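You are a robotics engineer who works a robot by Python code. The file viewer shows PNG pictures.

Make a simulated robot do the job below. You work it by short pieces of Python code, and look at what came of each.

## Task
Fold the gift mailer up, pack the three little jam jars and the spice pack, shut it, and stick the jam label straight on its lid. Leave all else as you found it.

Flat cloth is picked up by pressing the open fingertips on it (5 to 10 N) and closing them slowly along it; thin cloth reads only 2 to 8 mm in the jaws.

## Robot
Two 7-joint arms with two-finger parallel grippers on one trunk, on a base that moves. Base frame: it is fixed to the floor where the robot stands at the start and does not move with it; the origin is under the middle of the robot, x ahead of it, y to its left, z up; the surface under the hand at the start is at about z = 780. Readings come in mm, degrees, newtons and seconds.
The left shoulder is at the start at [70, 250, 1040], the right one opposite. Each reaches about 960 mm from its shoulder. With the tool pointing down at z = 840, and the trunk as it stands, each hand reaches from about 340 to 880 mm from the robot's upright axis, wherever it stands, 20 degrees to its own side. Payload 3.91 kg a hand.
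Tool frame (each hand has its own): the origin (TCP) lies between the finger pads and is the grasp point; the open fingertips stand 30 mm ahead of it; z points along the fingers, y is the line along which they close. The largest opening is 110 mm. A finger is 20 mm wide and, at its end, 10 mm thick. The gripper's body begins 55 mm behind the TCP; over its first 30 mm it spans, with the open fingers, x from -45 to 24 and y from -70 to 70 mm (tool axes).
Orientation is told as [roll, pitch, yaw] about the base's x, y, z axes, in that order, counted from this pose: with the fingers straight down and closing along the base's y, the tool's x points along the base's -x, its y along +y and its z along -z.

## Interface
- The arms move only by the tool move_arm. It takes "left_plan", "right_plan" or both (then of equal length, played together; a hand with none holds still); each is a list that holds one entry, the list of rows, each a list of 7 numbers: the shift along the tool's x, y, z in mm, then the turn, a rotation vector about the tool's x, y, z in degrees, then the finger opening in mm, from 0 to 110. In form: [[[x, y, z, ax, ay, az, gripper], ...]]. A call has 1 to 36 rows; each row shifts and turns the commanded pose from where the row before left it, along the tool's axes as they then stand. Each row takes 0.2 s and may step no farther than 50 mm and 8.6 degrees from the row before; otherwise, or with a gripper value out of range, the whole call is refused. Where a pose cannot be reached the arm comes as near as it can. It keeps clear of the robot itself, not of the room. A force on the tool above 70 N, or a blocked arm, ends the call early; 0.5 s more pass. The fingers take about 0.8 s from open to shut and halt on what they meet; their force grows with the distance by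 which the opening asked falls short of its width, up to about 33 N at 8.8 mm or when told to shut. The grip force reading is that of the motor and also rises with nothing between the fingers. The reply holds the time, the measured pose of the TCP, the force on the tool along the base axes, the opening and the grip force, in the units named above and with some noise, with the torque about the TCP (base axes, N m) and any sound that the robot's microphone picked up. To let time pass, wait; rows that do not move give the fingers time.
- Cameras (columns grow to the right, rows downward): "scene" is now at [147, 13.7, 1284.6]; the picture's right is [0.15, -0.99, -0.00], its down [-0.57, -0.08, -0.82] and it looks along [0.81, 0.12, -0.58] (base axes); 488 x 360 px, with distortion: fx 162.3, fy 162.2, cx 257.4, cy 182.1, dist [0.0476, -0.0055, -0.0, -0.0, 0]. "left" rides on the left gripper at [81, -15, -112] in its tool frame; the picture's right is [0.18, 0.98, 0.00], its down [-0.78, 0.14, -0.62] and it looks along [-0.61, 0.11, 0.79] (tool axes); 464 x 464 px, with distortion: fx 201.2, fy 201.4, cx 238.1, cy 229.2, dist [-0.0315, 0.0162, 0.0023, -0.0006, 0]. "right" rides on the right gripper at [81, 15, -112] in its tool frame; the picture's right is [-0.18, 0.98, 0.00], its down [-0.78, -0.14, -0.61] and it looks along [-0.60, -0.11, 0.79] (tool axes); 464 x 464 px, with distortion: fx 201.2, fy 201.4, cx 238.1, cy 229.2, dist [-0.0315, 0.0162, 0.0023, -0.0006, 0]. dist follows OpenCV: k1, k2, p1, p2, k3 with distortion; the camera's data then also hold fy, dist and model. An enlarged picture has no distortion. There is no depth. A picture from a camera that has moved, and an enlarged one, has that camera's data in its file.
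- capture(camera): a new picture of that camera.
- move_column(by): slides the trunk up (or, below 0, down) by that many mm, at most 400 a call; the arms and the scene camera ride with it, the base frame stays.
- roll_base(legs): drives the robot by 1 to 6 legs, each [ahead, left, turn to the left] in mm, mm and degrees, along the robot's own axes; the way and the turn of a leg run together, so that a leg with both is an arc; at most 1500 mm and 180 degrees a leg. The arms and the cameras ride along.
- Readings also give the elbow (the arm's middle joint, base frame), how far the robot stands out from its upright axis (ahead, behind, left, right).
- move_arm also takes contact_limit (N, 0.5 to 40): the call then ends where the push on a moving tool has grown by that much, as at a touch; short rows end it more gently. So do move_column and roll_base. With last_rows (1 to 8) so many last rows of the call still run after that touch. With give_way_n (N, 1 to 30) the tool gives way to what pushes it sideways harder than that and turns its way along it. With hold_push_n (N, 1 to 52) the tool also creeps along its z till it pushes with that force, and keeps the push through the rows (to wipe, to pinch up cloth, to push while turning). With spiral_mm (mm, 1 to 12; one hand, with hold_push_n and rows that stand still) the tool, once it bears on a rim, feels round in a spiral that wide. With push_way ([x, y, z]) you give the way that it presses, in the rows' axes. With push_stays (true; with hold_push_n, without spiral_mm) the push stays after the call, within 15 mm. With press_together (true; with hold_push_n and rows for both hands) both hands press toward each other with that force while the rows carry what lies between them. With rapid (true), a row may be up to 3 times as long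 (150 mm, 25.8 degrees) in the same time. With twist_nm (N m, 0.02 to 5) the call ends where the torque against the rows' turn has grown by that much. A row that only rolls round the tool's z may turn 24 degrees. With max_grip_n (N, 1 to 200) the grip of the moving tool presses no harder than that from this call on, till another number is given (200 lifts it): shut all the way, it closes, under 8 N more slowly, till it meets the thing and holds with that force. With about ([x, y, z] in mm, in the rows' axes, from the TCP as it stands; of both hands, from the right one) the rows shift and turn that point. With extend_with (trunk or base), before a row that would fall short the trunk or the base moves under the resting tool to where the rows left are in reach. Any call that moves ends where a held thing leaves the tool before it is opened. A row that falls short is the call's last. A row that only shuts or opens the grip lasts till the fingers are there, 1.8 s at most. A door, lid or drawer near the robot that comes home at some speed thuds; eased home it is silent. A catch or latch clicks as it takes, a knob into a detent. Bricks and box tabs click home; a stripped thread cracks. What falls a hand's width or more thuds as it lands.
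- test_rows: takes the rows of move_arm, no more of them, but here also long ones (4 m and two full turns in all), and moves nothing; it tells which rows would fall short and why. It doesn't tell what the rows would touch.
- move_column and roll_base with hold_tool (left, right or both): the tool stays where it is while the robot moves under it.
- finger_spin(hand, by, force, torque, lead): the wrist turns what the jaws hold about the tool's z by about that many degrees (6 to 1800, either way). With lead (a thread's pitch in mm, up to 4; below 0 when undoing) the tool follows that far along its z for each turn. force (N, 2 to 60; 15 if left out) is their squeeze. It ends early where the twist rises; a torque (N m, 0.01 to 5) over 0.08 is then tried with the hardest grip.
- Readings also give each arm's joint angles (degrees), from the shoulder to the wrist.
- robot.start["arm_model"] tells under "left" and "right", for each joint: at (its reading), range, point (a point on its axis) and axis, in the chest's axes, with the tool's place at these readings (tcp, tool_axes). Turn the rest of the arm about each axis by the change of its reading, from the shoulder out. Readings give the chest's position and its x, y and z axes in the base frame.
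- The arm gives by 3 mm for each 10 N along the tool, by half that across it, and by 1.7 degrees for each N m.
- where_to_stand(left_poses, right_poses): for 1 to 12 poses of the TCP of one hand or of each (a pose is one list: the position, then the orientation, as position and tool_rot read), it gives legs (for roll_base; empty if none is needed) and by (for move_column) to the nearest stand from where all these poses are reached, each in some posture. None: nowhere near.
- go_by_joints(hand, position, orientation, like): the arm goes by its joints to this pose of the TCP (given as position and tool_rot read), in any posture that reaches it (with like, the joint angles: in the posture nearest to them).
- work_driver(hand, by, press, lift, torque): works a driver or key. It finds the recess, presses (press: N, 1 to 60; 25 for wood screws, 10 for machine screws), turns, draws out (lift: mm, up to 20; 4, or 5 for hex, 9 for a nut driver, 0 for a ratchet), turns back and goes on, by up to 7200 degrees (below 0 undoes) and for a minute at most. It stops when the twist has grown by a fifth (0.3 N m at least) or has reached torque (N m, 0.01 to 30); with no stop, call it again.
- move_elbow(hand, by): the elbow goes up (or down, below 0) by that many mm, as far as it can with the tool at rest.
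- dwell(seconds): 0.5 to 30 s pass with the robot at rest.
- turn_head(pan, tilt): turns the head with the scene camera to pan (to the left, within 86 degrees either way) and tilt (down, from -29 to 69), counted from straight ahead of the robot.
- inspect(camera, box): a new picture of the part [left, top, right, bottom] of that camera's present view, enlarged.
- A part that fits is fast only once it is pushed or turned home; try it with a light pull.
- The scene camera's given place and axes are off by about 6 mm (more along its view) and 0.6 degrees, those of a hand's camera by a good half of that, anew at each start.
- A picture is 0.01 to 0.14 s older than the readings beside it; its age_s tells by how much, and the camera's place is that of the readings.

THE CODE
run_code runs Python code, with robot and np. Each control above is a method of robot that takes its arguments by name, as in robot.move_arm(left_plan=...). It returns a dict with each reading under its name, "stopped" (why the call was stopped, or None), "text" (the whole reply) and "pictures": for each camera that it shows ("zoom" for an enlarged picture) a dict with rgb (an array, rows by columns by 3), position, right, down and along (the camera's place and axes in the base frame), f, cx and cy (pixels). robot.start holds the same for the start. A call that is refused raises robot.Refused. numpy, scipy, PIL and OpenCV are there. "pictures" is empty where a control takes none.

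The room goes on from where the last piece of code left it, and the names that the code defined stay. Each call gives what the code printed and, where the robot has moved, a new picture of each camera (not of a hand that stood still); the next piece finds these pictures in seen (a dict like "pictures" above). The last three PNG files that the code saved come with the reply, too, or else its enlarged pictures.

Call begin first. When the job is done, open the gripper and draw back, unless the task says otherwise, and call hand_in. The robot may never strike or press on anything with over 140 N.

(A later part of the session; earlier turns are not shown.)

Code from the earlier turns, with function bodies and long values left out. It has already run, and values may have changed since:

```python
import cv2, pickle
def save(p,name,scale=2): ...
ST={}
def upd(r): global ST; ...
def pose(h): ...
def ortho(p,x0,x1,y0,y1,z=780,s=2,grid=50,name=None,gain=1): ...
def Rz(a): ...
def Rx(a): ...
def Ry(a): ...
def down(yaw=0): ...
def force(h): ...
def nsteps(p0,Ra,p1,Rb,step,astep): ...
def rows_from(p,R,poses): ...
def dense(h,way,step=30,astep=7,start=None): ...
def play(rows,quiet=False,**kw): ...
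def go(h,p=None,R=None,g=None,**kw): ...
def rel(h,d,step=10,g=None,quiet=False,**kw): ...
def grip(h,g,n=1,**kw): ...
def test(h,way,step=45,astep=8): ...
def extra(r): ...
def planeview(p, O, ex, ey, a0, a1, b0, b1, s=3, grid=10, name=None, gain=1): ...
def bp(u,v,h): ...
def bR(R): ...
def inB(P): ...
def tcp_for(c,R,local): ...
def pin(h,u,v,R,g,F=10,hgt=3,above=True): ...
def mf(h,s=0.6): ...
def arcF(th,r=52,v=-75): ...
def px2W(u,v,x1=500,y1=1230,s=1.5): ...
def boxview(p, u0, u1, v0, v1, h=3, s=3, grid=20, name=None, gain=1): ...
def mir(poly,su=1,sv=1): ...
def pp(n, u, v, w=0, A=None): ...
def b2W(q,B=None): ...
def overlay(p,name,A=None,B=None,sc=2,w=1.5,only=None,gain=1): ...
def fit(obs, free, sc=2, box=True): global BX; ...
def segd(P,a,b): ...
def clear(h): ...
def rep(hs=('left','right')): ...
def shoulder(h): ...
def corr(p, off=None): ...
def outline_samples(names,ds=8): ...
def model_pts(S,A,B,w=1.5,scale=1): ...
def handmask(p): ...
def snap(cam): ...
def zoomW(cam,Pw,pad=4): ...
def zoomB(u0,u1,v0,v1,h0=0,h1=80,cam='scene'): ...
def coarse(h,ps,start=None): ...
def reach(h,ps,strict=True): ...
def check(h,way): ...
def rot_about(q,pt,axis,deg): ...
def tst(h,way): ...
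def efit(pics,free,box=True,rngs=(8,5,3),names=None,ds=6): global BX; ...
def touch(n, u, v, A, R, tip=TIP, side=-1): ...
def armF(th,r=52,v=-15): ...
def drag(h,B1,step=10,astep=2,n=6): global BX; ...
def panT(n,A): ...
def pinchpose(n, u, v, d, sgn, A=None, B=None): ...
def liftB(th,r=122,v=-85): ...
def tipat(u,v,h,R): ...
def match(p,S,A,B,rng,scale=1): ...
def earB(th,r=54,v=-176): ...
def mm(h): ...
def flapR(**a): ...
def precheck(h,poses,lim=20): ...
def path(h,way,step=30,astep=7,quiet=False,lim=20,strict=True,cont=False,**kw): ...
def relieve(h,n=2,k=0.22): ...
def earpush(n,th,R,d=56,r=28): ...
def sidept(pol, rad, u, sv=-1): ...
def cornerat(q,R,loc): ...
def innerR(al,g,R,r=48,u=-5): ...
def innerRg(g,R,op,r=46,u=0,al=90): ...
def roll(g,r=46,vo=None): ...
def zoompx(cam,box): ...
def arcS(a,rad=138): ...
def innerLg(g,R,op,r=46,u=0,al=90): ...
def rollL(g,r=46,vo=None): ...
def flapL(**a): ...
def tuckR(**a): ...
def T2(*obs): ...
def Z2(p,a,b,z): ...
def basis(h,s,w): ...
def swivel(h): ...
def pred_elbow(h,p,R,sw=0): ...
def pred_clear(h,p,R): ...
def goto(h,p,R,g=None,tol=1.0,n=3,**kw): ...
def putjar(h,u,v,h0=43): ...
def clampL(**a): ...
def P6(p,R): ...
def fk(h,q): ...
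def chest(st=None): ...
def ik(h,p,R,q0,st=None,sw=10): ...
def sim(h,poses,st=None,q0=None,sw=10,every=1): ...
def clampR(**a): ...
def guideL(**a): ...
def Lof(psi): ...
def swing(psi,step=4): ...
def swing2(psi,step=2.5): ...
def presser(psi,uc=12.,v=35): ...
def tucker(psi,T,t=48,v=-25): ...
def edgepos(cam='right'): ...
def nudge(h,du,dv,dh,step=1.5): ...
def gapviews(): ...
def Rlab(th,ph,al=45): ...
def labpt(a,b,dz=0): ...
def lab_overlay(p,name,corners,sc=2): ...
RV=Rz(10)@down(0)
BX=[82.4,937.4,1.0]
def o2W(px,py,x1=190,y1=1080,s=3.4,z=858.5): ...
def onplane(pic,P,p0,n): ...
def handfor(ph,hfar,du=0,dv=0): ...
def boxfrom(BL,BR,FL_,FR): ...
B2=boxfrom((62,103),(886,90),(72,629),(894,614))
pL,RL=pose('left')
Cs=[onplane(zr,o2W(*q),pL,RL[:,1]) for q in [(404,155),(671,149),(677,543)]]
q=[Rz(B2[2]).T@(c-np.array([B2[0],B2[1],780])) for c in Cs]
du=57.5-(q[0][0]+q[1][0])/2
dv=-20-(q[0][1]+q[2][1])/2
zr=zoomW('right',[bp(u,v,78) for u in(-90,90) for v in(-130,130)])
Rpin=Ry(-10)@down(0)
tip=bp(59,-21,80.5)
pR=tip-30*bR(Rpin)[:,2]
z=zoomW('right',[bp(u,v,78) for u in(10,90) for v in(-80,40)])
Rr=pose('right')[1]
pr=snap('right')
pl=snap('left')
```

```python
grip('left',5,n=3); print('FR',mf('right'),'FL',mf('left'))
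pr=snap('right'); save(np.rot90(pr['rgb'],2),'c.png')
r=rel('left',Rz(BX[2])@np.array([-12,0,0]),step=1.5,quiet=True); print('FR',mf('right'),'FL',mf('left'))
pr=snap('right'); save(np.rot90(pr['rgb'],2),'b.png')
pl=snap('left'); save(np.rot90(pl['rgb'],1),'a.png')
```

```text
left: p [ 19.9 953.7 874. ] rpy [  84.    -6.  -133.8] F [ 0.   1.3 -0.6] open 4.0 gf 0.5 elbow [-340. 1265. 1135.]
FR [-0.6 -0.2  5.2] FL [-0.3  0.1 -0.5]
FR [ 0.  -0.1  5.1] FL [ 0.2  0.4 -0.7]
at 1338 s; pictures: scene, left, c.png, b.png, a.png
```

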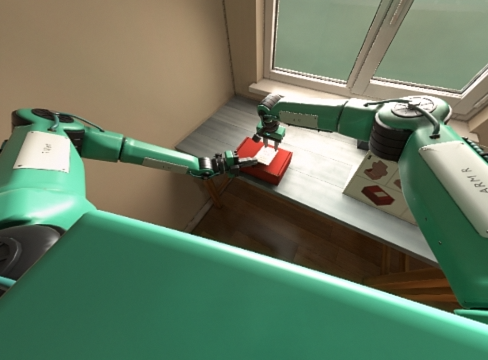

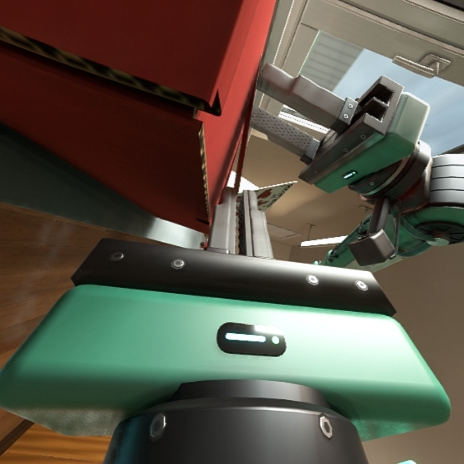

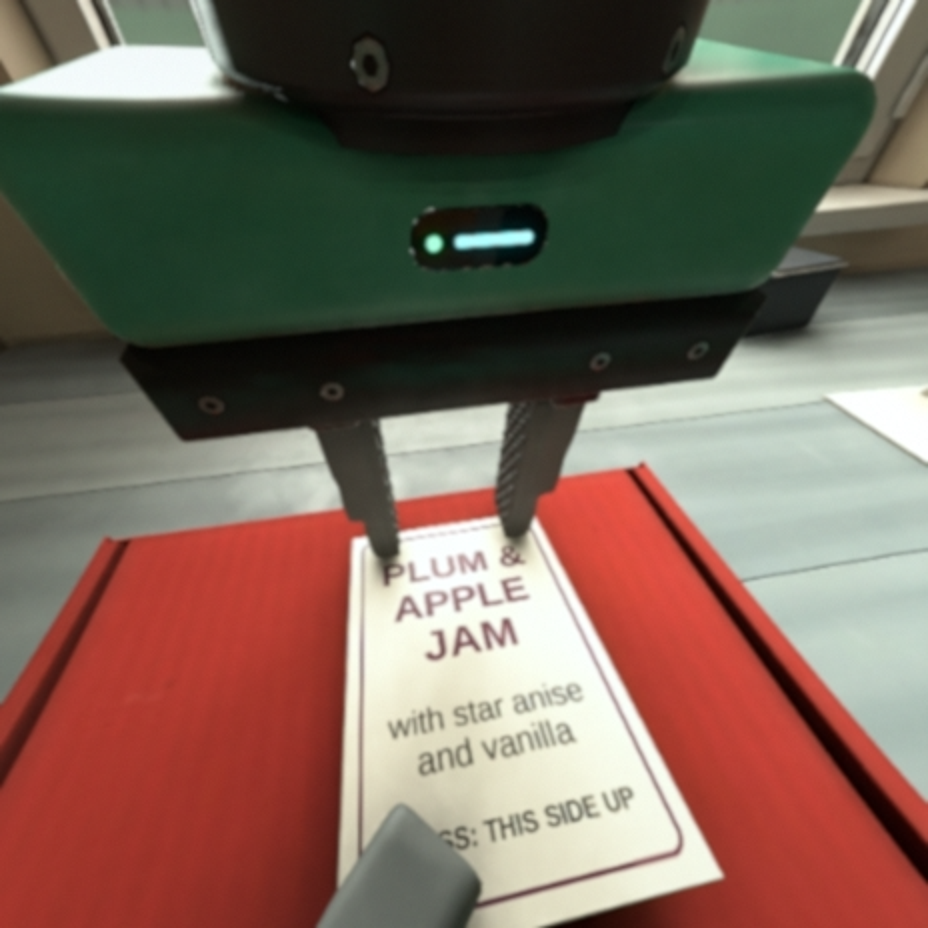

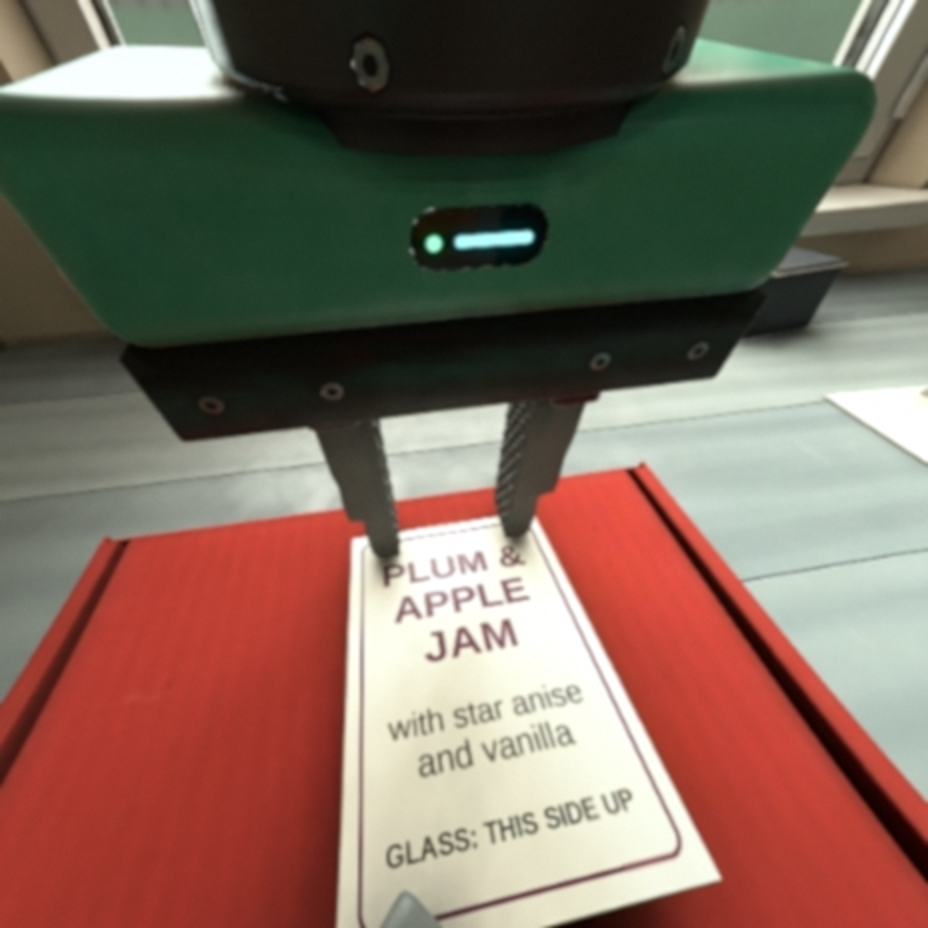

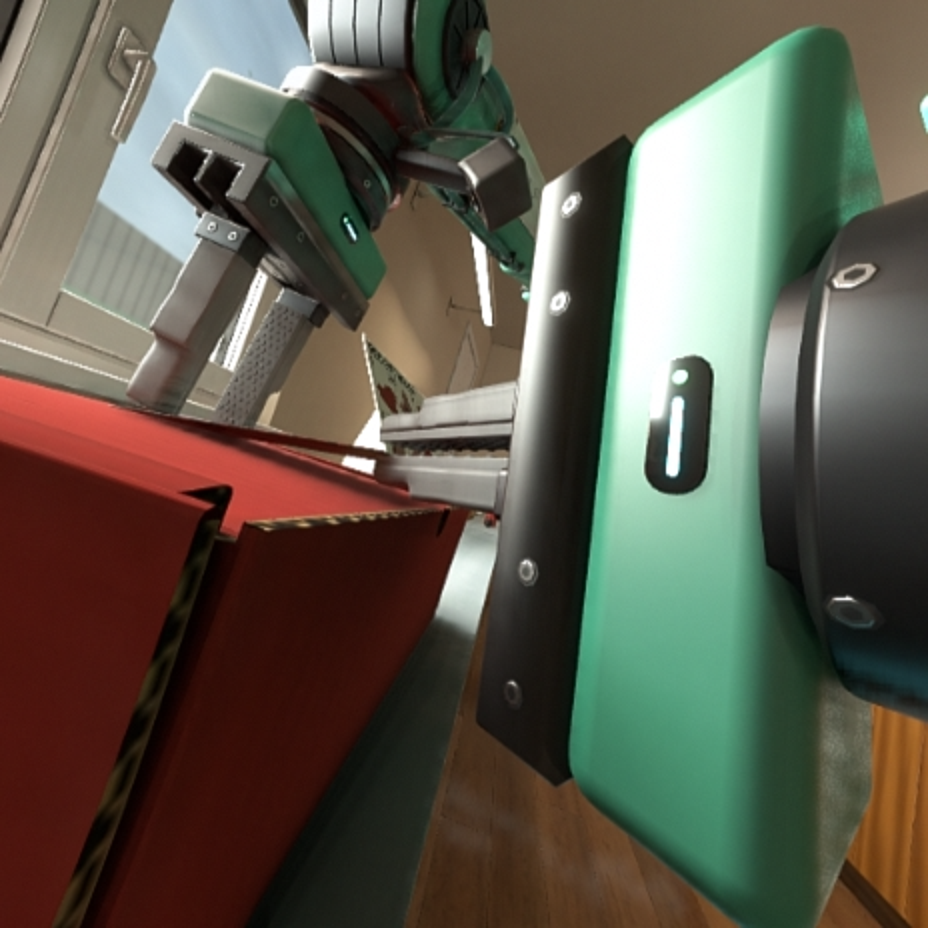

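```python
r=rel('left',Rz(BX[2])@np.array([-14,0,0]),step=1.5,quiet=True); print('FR',mf('right'),'FL',mf('left'))
pr=snap('right'); save(np.rot90(pr['rgb'],2),'b.png')
pl=snap('left'); save(np.rot90(pl['rgb'],1),'a.png')
print(inB(pose('left')[0]+pose('left')[1]@np.array([10,-2,30.])))
```

```text
FR [ 1.5 -0.4  4.5] FL [0.2 0.3 0.1]
[-60.9   0.9  89.5]
at 1342 s; pictures: scene, left, b.png, a.png
```

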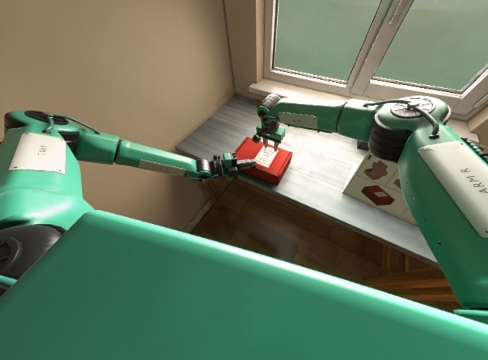

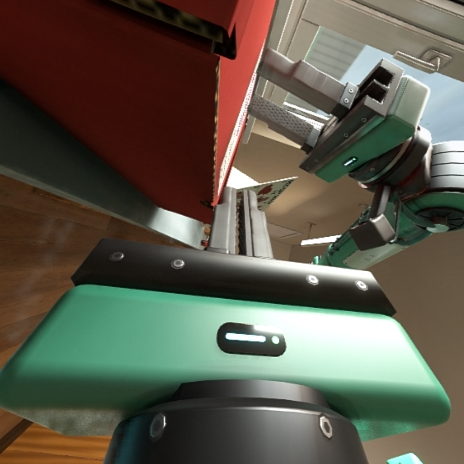

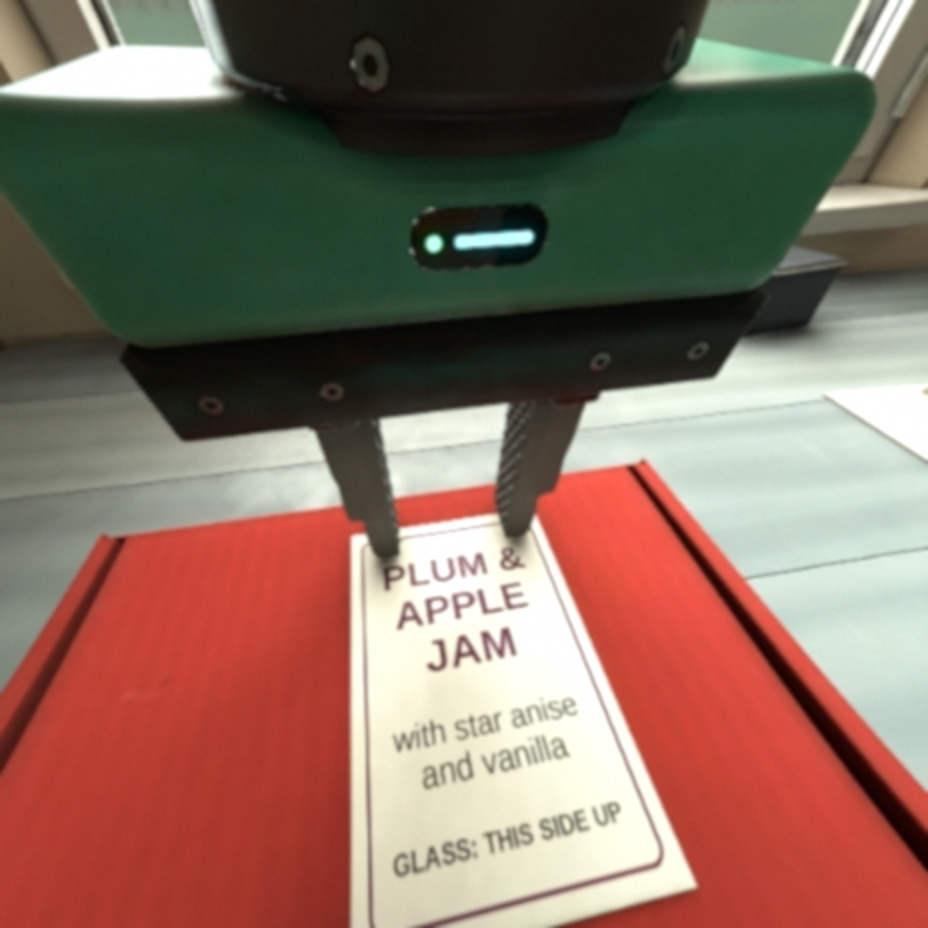

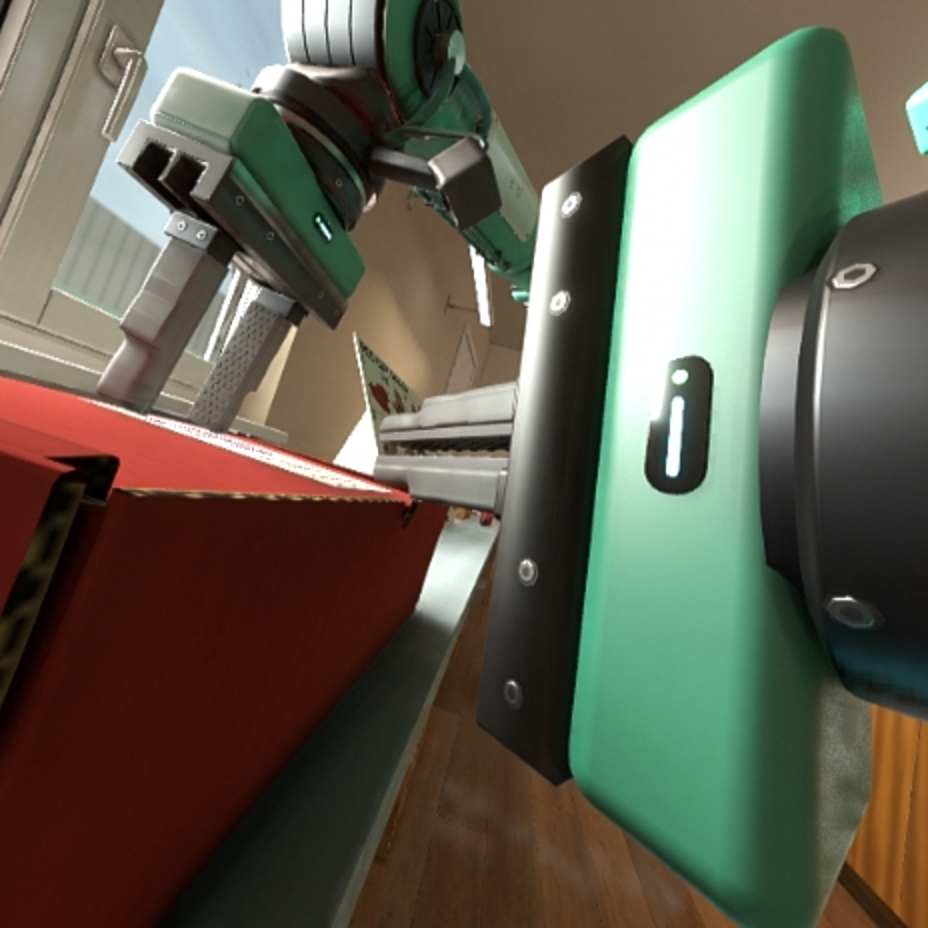

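```python
pL,RL=pose('left')
wl=[(pL+[-6,4,10],RL,5),(pL+[-20,25,45],RL,20),(pL+[-10,70,120],Rlab(10,25),30)]
check('left',wl); path('left',wl,step=10,astep=4); print(clear('left'))
rel('right',[0,0,14],step=3,quiet=True)
RD=bR(down(0))
def press(u,v,g,F=10):
    hl=78.5+(u-57)*0.027
    go('right',bp(u,v,hl+30+9),RD,g,step=8,astep=4,quiet=True)
    r=rel('right',[0,0,-14],step=2,contact_limit=2.5,quiet=True)
    q=inB(pose('right')[0])
    grip('right',g,n=8,hold_push_n=F,quiet=True); Fm=np.array(force('right'))
    rel('right',[0,0,12],step=4,quiet=True)
    print(u,v,g,'touch',q.round(1),'F',Fm.round(1))
press(44,-21,46); press(22,-21,46); press(0,-21,46)
pr=snap('right'); save(np.rot90(pr['rgb'],2),'b.png')
```

```text
left card 372 wall 43 reach 485 ok
 left: p [ -15.8 1021.6  996.4] rpy [  71.7  -17.5 -122. ] F [0.7 0.2 0.4] open 29.8 gf 0.1 elbow [-450. 1300. 1220.]
  !!! clearance card/wall left (511, 42)
(511, 42)
  >> stopped in row 7 (right hand): the force on the tool changed by as much as was asked; the commanded pose now lies on the row's line, as far along as the tool got
  STOP: stopped in row 7 (right hand): the force on the tool changed by as much as was asked; the commanded pose now lies on the row's line, as far along as the tool got
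44 -21 46 touch [ 41.9 -23.7 107.2] F [-0.1 -1.2  9.9]
  >> stopped in row 7 (right hand): the force on the tool changed by as much as was asked; the commanded pose now lies on the row's line, as far along as the tool got
  STOP: stopped in row 7 (right hand): the force on the tool changed by as much as was asked; the commanded pose now lies on the row's line, as far along as the tool got
22 -21 46 touch [ 22.  -20.5 107.6] F [ 0.8 -1.4  9.8]
  >> stopped in row 7 (right hand): the force on the tool changed by as much as was asked; the commanded pose now lies on the row's line, as far along as the tool got
  STOP: stopped in row 7 (right hand): the force on the tool changed by as much as was asked; the commanded pose now lies on the row's line, as far along as the tool got
0 -21 46 touch [  0.9 -23.3 107. ] F [-0.8 -0.2 10.7]
at 1364 s; pictures: scene, right, left, b.png
```

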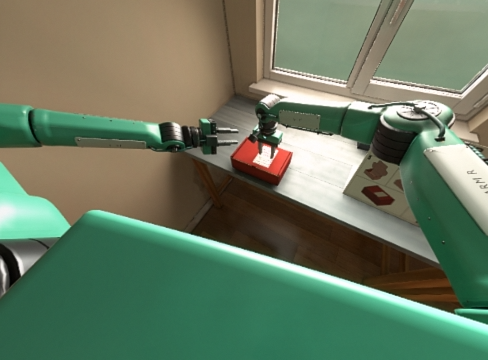

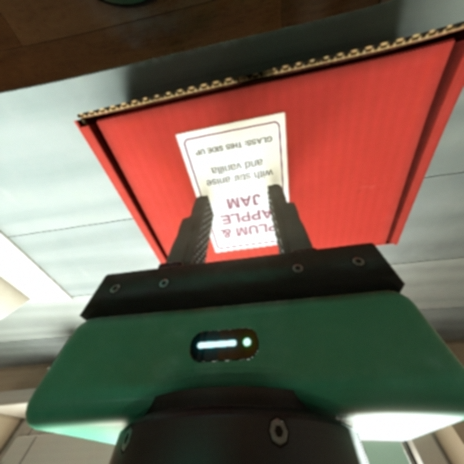

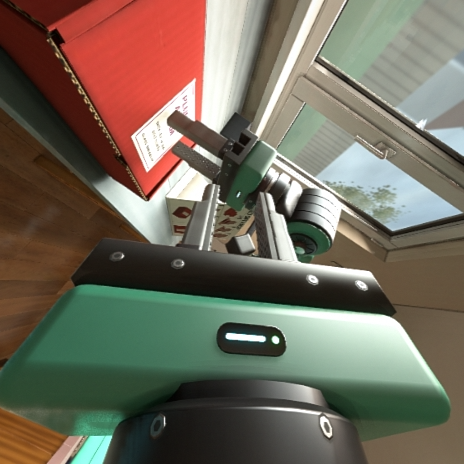

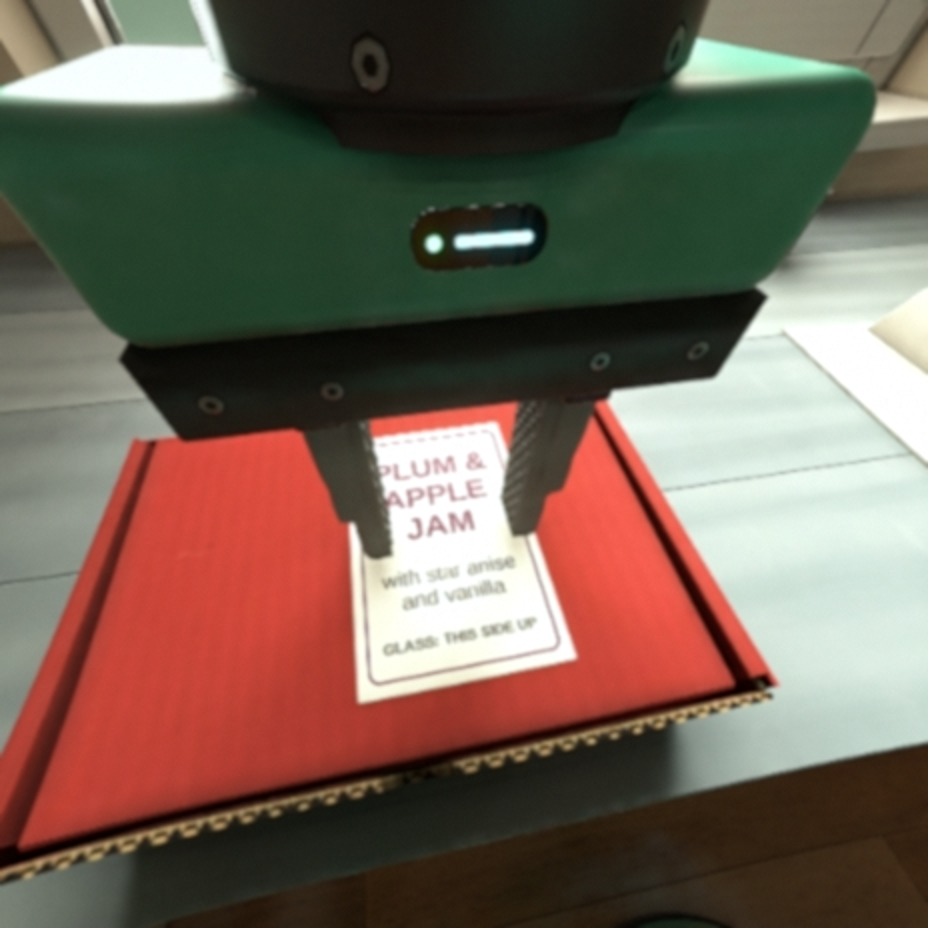

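```python
wl=[([70,1085,1030],Rz(-20)@Ry(-45)@down(-90),30),([140,1120,1080],Rx(-15)@down(-90),60)]
sim('left',dense('left',wl,40,15),sw=20); check('left',wl)
```

```text
[ 113.   68. -134.  115.  -63.    4.   75.] err 0.0 elbow [-430. 1293. 1239.] sw 20 margin 13
   [ 116.   64. -132.  111.  -89.   16.  102.] err 0.0 elbow [-408. 1285. 1259.] sw 20 margin 15
   [ 117.   59. -129.  106.  -91.   28.  105.] err 0.0 elbow [-380. 1274. 1274.] sw 20 margin 18
   [ 116.   54. -125.   97.  -75.   41.   98.] err 0.0 elbow [-350. 1260. 1286.] sw 20 margin 22
   [ 114.   48. -122.   86.  -65.   55.   96.] err 0.0 elbow [-315. 1242. 1292.] sw 20 margin 25
   [ 112.   42. -118.   73.  -59.   69.   95.] err 0.0 elbow [-275. 1217. 1291.] sw 20 margin 29
   [ 108.   34. -115.   57.  -54.   85.   94.] err 0.0 elbow [-230. 1183. 1282.] sw 20 margin 30
  test: left hand would fall short: row 2, 3, 4, 5, 6, 7, 8, 9, 10, 11, 12 (row 2: joint 3 at its end (1 is at the shoulder); short by 4.0 mm and 1.0 degrees; another posture of the arm reaches the last pose; with extend_with the robot looks for a place from which the rows are in reach)
left card 464 wall 43 reach 694
at 1364 s; pictures: scene
```

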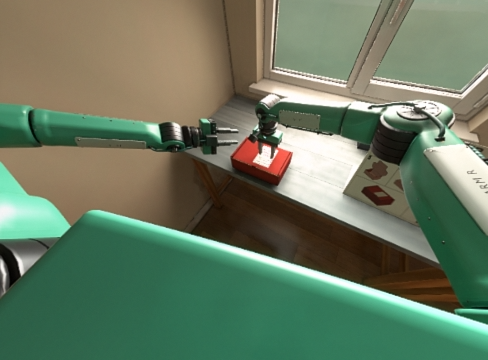

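```python
pL,RL=pose('left'); print(ST['left_joint angles'],swivel('left'))
for nm,w in dict(a=[(pL+[60,50,20],RL,30)],b=[(pL+[70,60,0],Rz(20)@RL,30)],c=[(pL+[60,60,0],Rlab(25,15),30)],d=[(pL+[80,70,30],Rlab(40,25),30)]).items():
    print(nm); check('left',w); sim('left',w,sw=20)
```

```text
[109.2, 70.8, -134.4, 119.1, -119.2, -9.3, 128.3] 14.012636079974033
a
left card 466 wall 43 reach 498 ok
   [ 106.   67. -128.  105. -158.  -15.  171.] err 0.0 elbow [-420. 1293. 1222.] sw 20 margin 1
b
left card 465 wall 43 reach 463 ok
   [  68.   70.  -85.  112. -163.   13.  172.] err 0.0 elbow [-444. 1295. 1130.] sw 4 margin 0
c
left card 470 wall 43 reach 467 ok
   [  99.   68. -125.  111.  -67.  -18.   74.] err 0.0 elbow [-425. 1296. 1199.] sw 20 margin 22
d
left card 466 wall 43 reach 448 ok
   [  63.   69.  -74.  115. -162.   27.  172.] err 0.0 elbow [-439. 1292. 1116.] sw -2 margin 0
at 1364 s; pictures: scene
```

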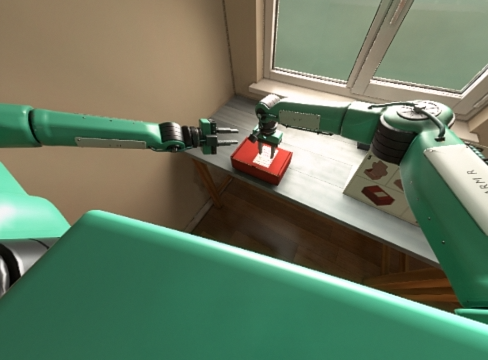

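```python
path('left',[(pL+[60,60,0],Rlab(25,15),30)],step=10,astep=3); print(ST['left_joint angles'],clear('left'))
check('right',[(bp(-46,-20,116),RD,46)])
press(-22,-20.5,46); press(-45,-20.5,46)
for u in (-45,-22,0,22,45): press(u,-20.5,12)
pr=snap('right'); save(np.rot90(pr['rgb'],2),'b.png')
```

```text
left: p [  44.2 1081.4  996.9] rpy [  79.2  -10.7 -109.3] F [ 0.6  0.2 -0.1] open 29.8 gf 0.0 elbow [-442. 1301. 1171.]
  !!! clearance card/wall left (532, 41)
[87.5, 71.0, -110.6, 112.2, -60.9, -13.2, 64.0] (532, 41)
right card 196 wall 443 reach 674 ok
  >> stopped in row 7 (right hand): the force on the tool changed by as much as was asked; the commanded pose now lies on the row's line, as far along as the tool got
  STOP: stopped in row 7 (right hand): the force on the tool changed by as much as was asked; the commanded pose now lies on the row's line, as far along as the tool got
-22 -20.5 46 touch [-20.6 -21.1 104.9] F [ 0.6 -1.4 10.1]
  >> stopped in row 7 (right hand): the force on the tool changed by as much as was asked; the commanded pose now lies on the row's line, as far along as the tool got
  STOP: stopped in row 7 (right hand): the force on the tool changed by as much as was asked; the commanded pose now lies on the row's line, as far along as the tool got
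-45 -20.5 46 touch [-44.5 -20.5 104.6] F [-1.6 -1.4 10.5]
  >> stopped in row 7 (right hand): the force on the tool changed by as much as was asked; the commanded pose now lies on the row's line, as far along as the tool got
  STOP: stopped in row 7 (right hand): the force on the tool changed by as much as was asked; the commanded pose now lies on the row's line, as far along as the tool got
-45 -20.5 12 touch [-45.4 -20.8 105.5] F [-1.6 -1.7 10.5]
  >> stopped in row 7 (right hand): the force on the tool changed by as much as was asked; the commanded pose now lies on the row's line, as far along as the tool got
  STOP: stopped in row 7 (right hand): the force on the tool changed by as much as was asked; the commanded pose now lies on the row's line, as far along as the tool got
-22 -20.5 12 touch [-20.7 -20.5 106.3] F [ 0.  -0.2  9.5]
  >> stopped in row 7 (right hand): the force on the tool changed by as much as was asked; the commanded pose now lies on the row's line, as far along as the tool got
  STOP: stopped in row 7 (right hand): the force on the tool changed by as much as was asked; the commanded pose now lies on the row's line, as far along as the tool got
0 -20.5 12 touch [ -0.3 -20.4 106.9] F [-2.  -0.9  9.2]
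  >> stopped in row 7 (right hand): the force on the tool changed by as much as was asked; the commanded pose now lies on the row's line, as far along as the tool got
  STOP: stopped in row 7 (right hand): the force on the tool changed by as much as was asked; the commanded pose now lies on the row's line, as far along as the tool got
22 -20.5 12 touch [ 22.4 -18.8 106.9] F [-2.6 -1.9  9.3]
  >> stopped in row 7 (right hand): the force on the tool changed by as much as was asked; the commanded pose now lies on the row's line, as far along as the tool got
  STOP: stopped in row 7 (right hand): the force on the tool changed by as much as was asked; the commanded pose now lies on the row's line, as far along as the tool got
45 -20.5 12 touch [ 44.5 -20.2 107.2] F [-0.8  0.2  8.4]
at 1407 s; pictures: scene, right, left, b.png
```

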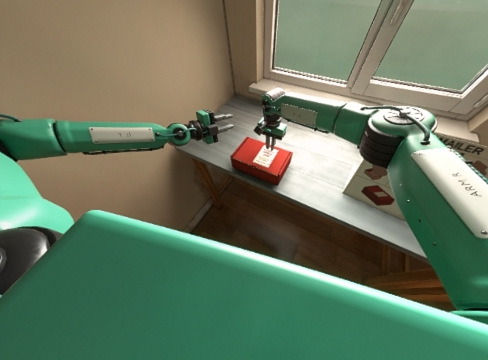

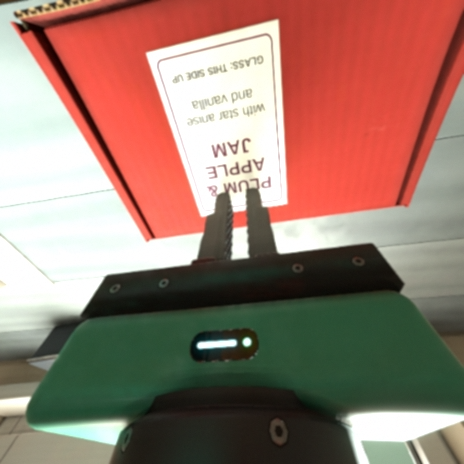

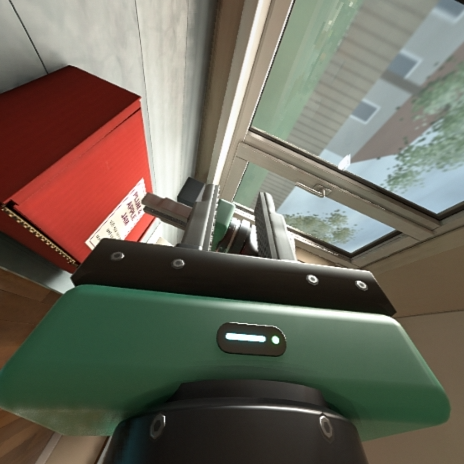

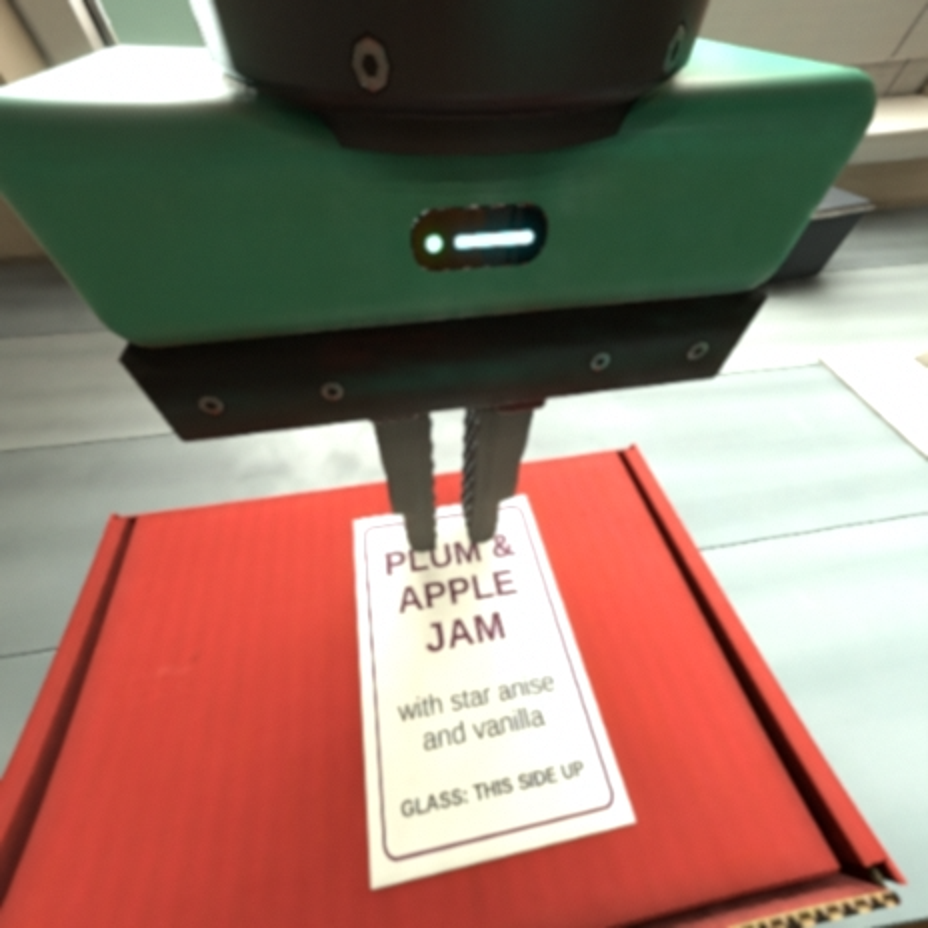

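```python
def topview(name):
    goto('right',np.array([100,900,1040.]),RV,100)
    upd(robot.dwell(seconds=1))
    zr=zoomW('right',[bp(u,v,78) for u in(-100,100) for v in(-135,135)]); im=ortho(zr,-20,190,800,1080,z=857,s=3.4,grid=0,name=name).astype(float)
    red=((im[...,0]>1.6*im[...,1])&(im[...,0]>70)).astype(np.uint8)
    n,lb,stt,_=cv2.connectedComponentsWithStats(cv2.morphologyEx(red,cv2.MORPH_CLOSE,np.ones((25,25),np.uint8))); k=1+np.argmax(stt[1:,4])
    cb=max(cv2.findContours((lb==k).astype(np.uint8),cv2.RETR_EXTERNAL,cv2.CHAIN_APPROX_NONE)[0],key=len)
    inside=np.zeros_like(red); cv2.drawContours(inside,[cb],-1,1,-1)
    wh=((im[...,1]>150)&(inside>0)).astype(np.uint8); wh=cv2.morphologyEx(cv2.morphologyEx(wh,cv2.MORPH_CLOSE,np.ones((9,9),np.uint8)),cv2.MORPH_OPEN,np.ones((15,15),np.uint8))
    cl=max(cv2.findContours(wh,cv2.RETR_EXTERNAL,cv2.CHAIN_APPROX_NONE)[0],key=cv2.contourArea)
    a=cv2.minAreaRect(cb); b=cv2.minAreaRect(cl); f=lambda t:(t+45)%90-45
    print('box',o2W(*a[0]).round(1),np.round(np.array(a[1])/3.4,1),round(-f(a[2]),2),'label',o2W(*b[0]).round(1),np.round(np.array(b[1])/3.4,1),round(-f(b[2]),2),'offset',(o2W(*b[0])-o2W(*a[0])).round(1))
rel('right',[0,0,50],step=15,quiet=True)
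topview('a.png')
go('right',bp(-5,-20.5,140),RD,12,quiet=True); go('right',bp(-5,-20.5,116),RD,12,step=8,quiet=True)
rel('right',[0,0,-14],step=2,contact_limit=2,quiet=True)
Rr=pose('right')[1]; d=Rr.T@Rz(BX[2])@np.array([1.,0,0])
r=play({'right':[[0,0,0,0,0,0,12]]*3+[[*map(float,d),0,0,0,12]]*7},hold_push_n=3)
rel('right',[0,0,15],step=4,quiet=True); rel('right',[0,0,40],step=15,quiet=True)
topview('b.png')
```

```text
right: p [ 100.7  900.6 1039.9] rpy [ 0.2  0.3 10. ] F [-0.3  0.5 -1.6] open 100.2 gf 0.1 elbow [  -6.  541. 1245.]
box [ 81.8 939.2 858.5] [155.6 244.5] 0.93 label [ 82.8 918.1 858.5] [115.9  77.7] 0.97 offset [  1.  -21.1   0. ]
  >> stopped in row 7 (right hand): the force on the tool changed by as much as was asked; the commanded pose now lies on the row's line, as far along as the tool got
  STOP: stopped in row 7 (right hand): the force on the tool changed by as much as was asked; the commanded pose now lies on the row's line, as far along as the tool got
 right: p [ 87.3 920.2 885.9] rpy [-0.1  0.1  1. ] F [-1.5 -0.2  2.1] open 12.3 gf 0.7 elbow [  -9.  564. 1160.]
 right: p [  99.4  900.5 1040.2] rpy [-0.3 -0.4 10. ] F [ 0.1  0.4 -0.2] open 100.2 gf 0.0 elbow [  -4.  541. 1244.]
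box [ 82.7 939.  858.5] [155.5 244.3] 1.01 label [ 84.1 917.8 858.5] [116.2  78. ] 1.1 offset [  1.4 -21.1   0. ]
at 1429 s; pictures: scene, right, a.png, b.png
```

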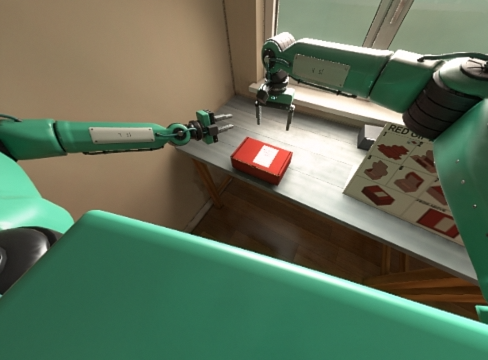

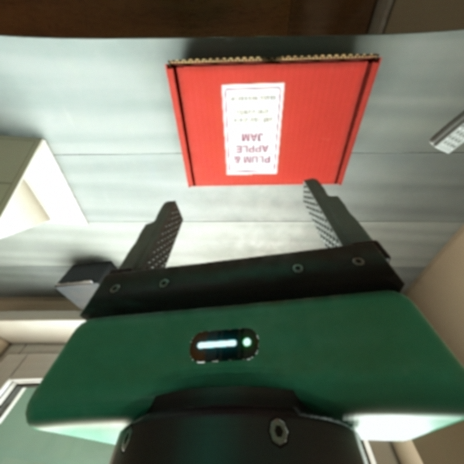

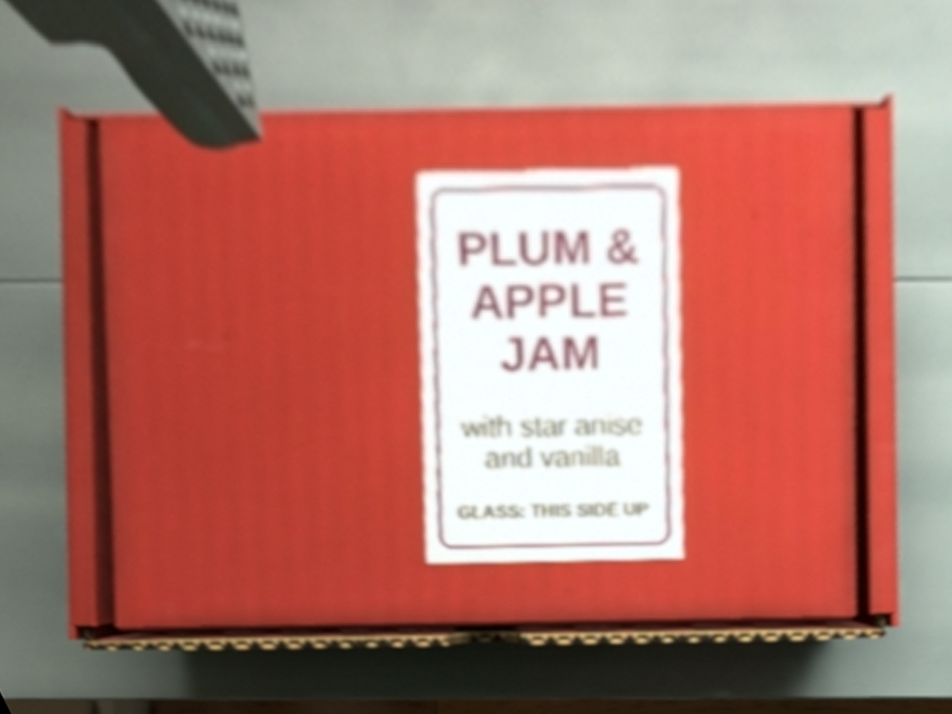

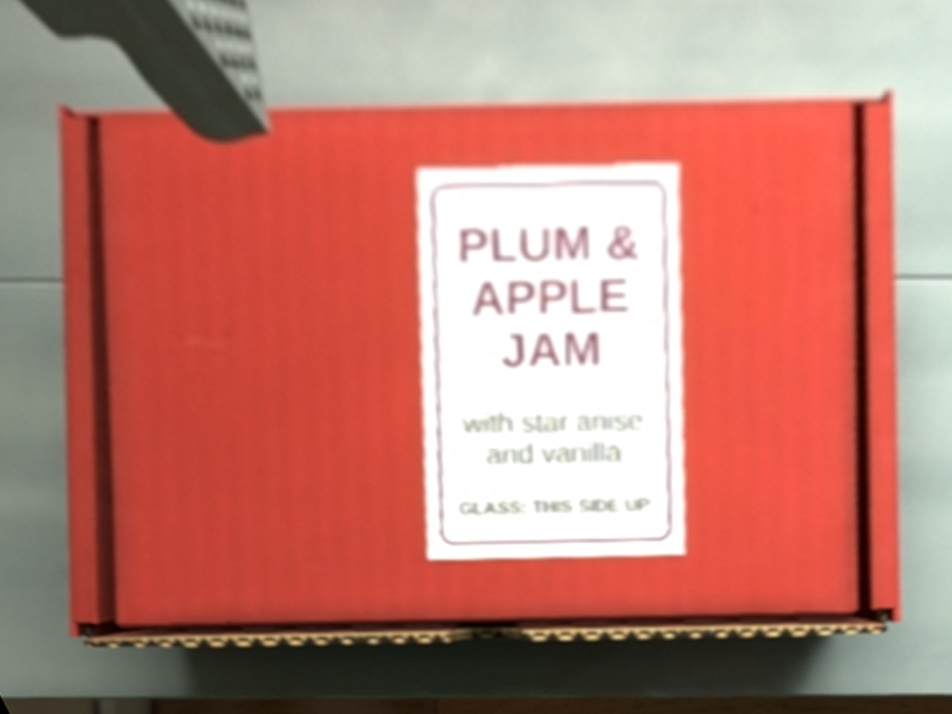

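```python
def wipe(g,F=8):
    go('right',bp(-47,-20.3,135),RD,g,quiet=True); go('right',bp(-47,-20.3,114),RD,g,step=8,quiet=True)
    rel('right',[0,0,-14],step=2,contact_limit=2,quiet=True)
    Rr=pose('right')[1]; d=Rr.T@Rz(BX[2])@np.array([4.,0,0.11])
    r=play({'right':[[0,0,0,0,0,0,g]]*4+[[*map(float,d),0,0,0,g]]*23},hold_push_n=F,quiet=True)
    print(g,inB(pose('right')[0]).round(1),np.round(force('right'),1),r['stopped'])
    rel('right',[0,0,20],step=4,quiet=True)
wipe(2)
pr=snap('right'); overlay(pr,'a.png',only=['SL','SR','F'],w=-1.5)
```

```text
>> stopped in row 7 (right hand): the force on the tool changed by as much as was asked; the commanded pose now lies on the row's line, as far along as the tool got
  STOP: stopped in row 7 (right hand): the force on the tool changed by as much as was asked; the commanded pose now lies on the row's line, as far along as the tool got
2 [ 47.3 -21.5 105.8] [-0.9  0.2  5.7] None
at 1442 s; pictures: scene, right, a.png
```

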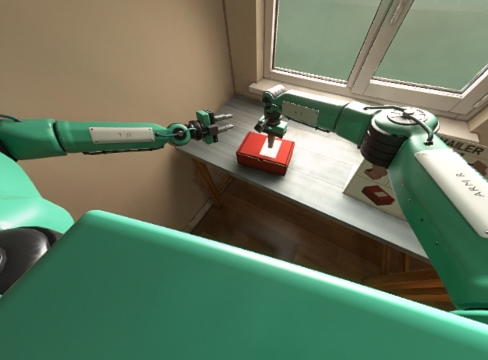

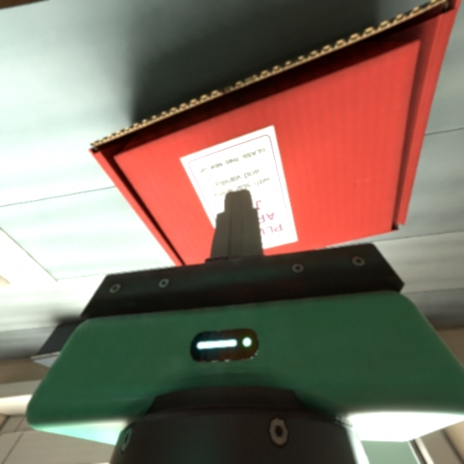

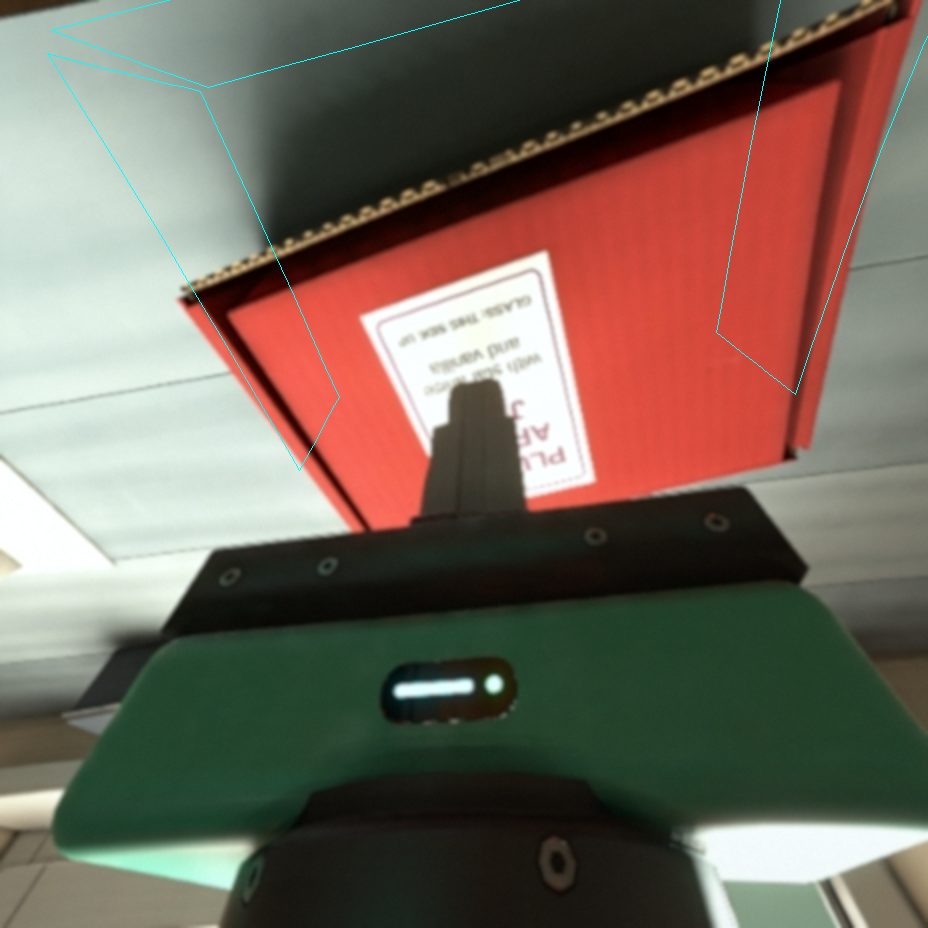

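```python
rel('right',[0,0,60],step=15,quiet=True)
goto('right',np.array([170,900,1070.]),RV,100); upd(robot.dwell(seconds=1))
zr=zoomW('right',[[x,y,858] for x in(30,260) for y in(790,1090)]); ortho(zr,30,260,800,1080,z=857,s=3.4,grid=50,name='a.png')
pl=snap('left'); save(np.rot90(pl['rgb'],1),'b.png')
z=zoomW('left',[[x,y,zz] for x in(130,240) for y in(1040,1080) for zz in (780,870)]); save(np.clip(np.rot90(z['rgb'],1)*1.5,0,255),'c.png')
```

```text
right: p [ 170.2  899.8 1070.4] rpy [ 0.  -0.2 10. ] F [ 0.7 -1.   0.5] open 100.0 gf 0.1 elbow [ -16.  574. 1244.]
at 1448 s; pictures: scene, right, a.png, b.png, c.png
```

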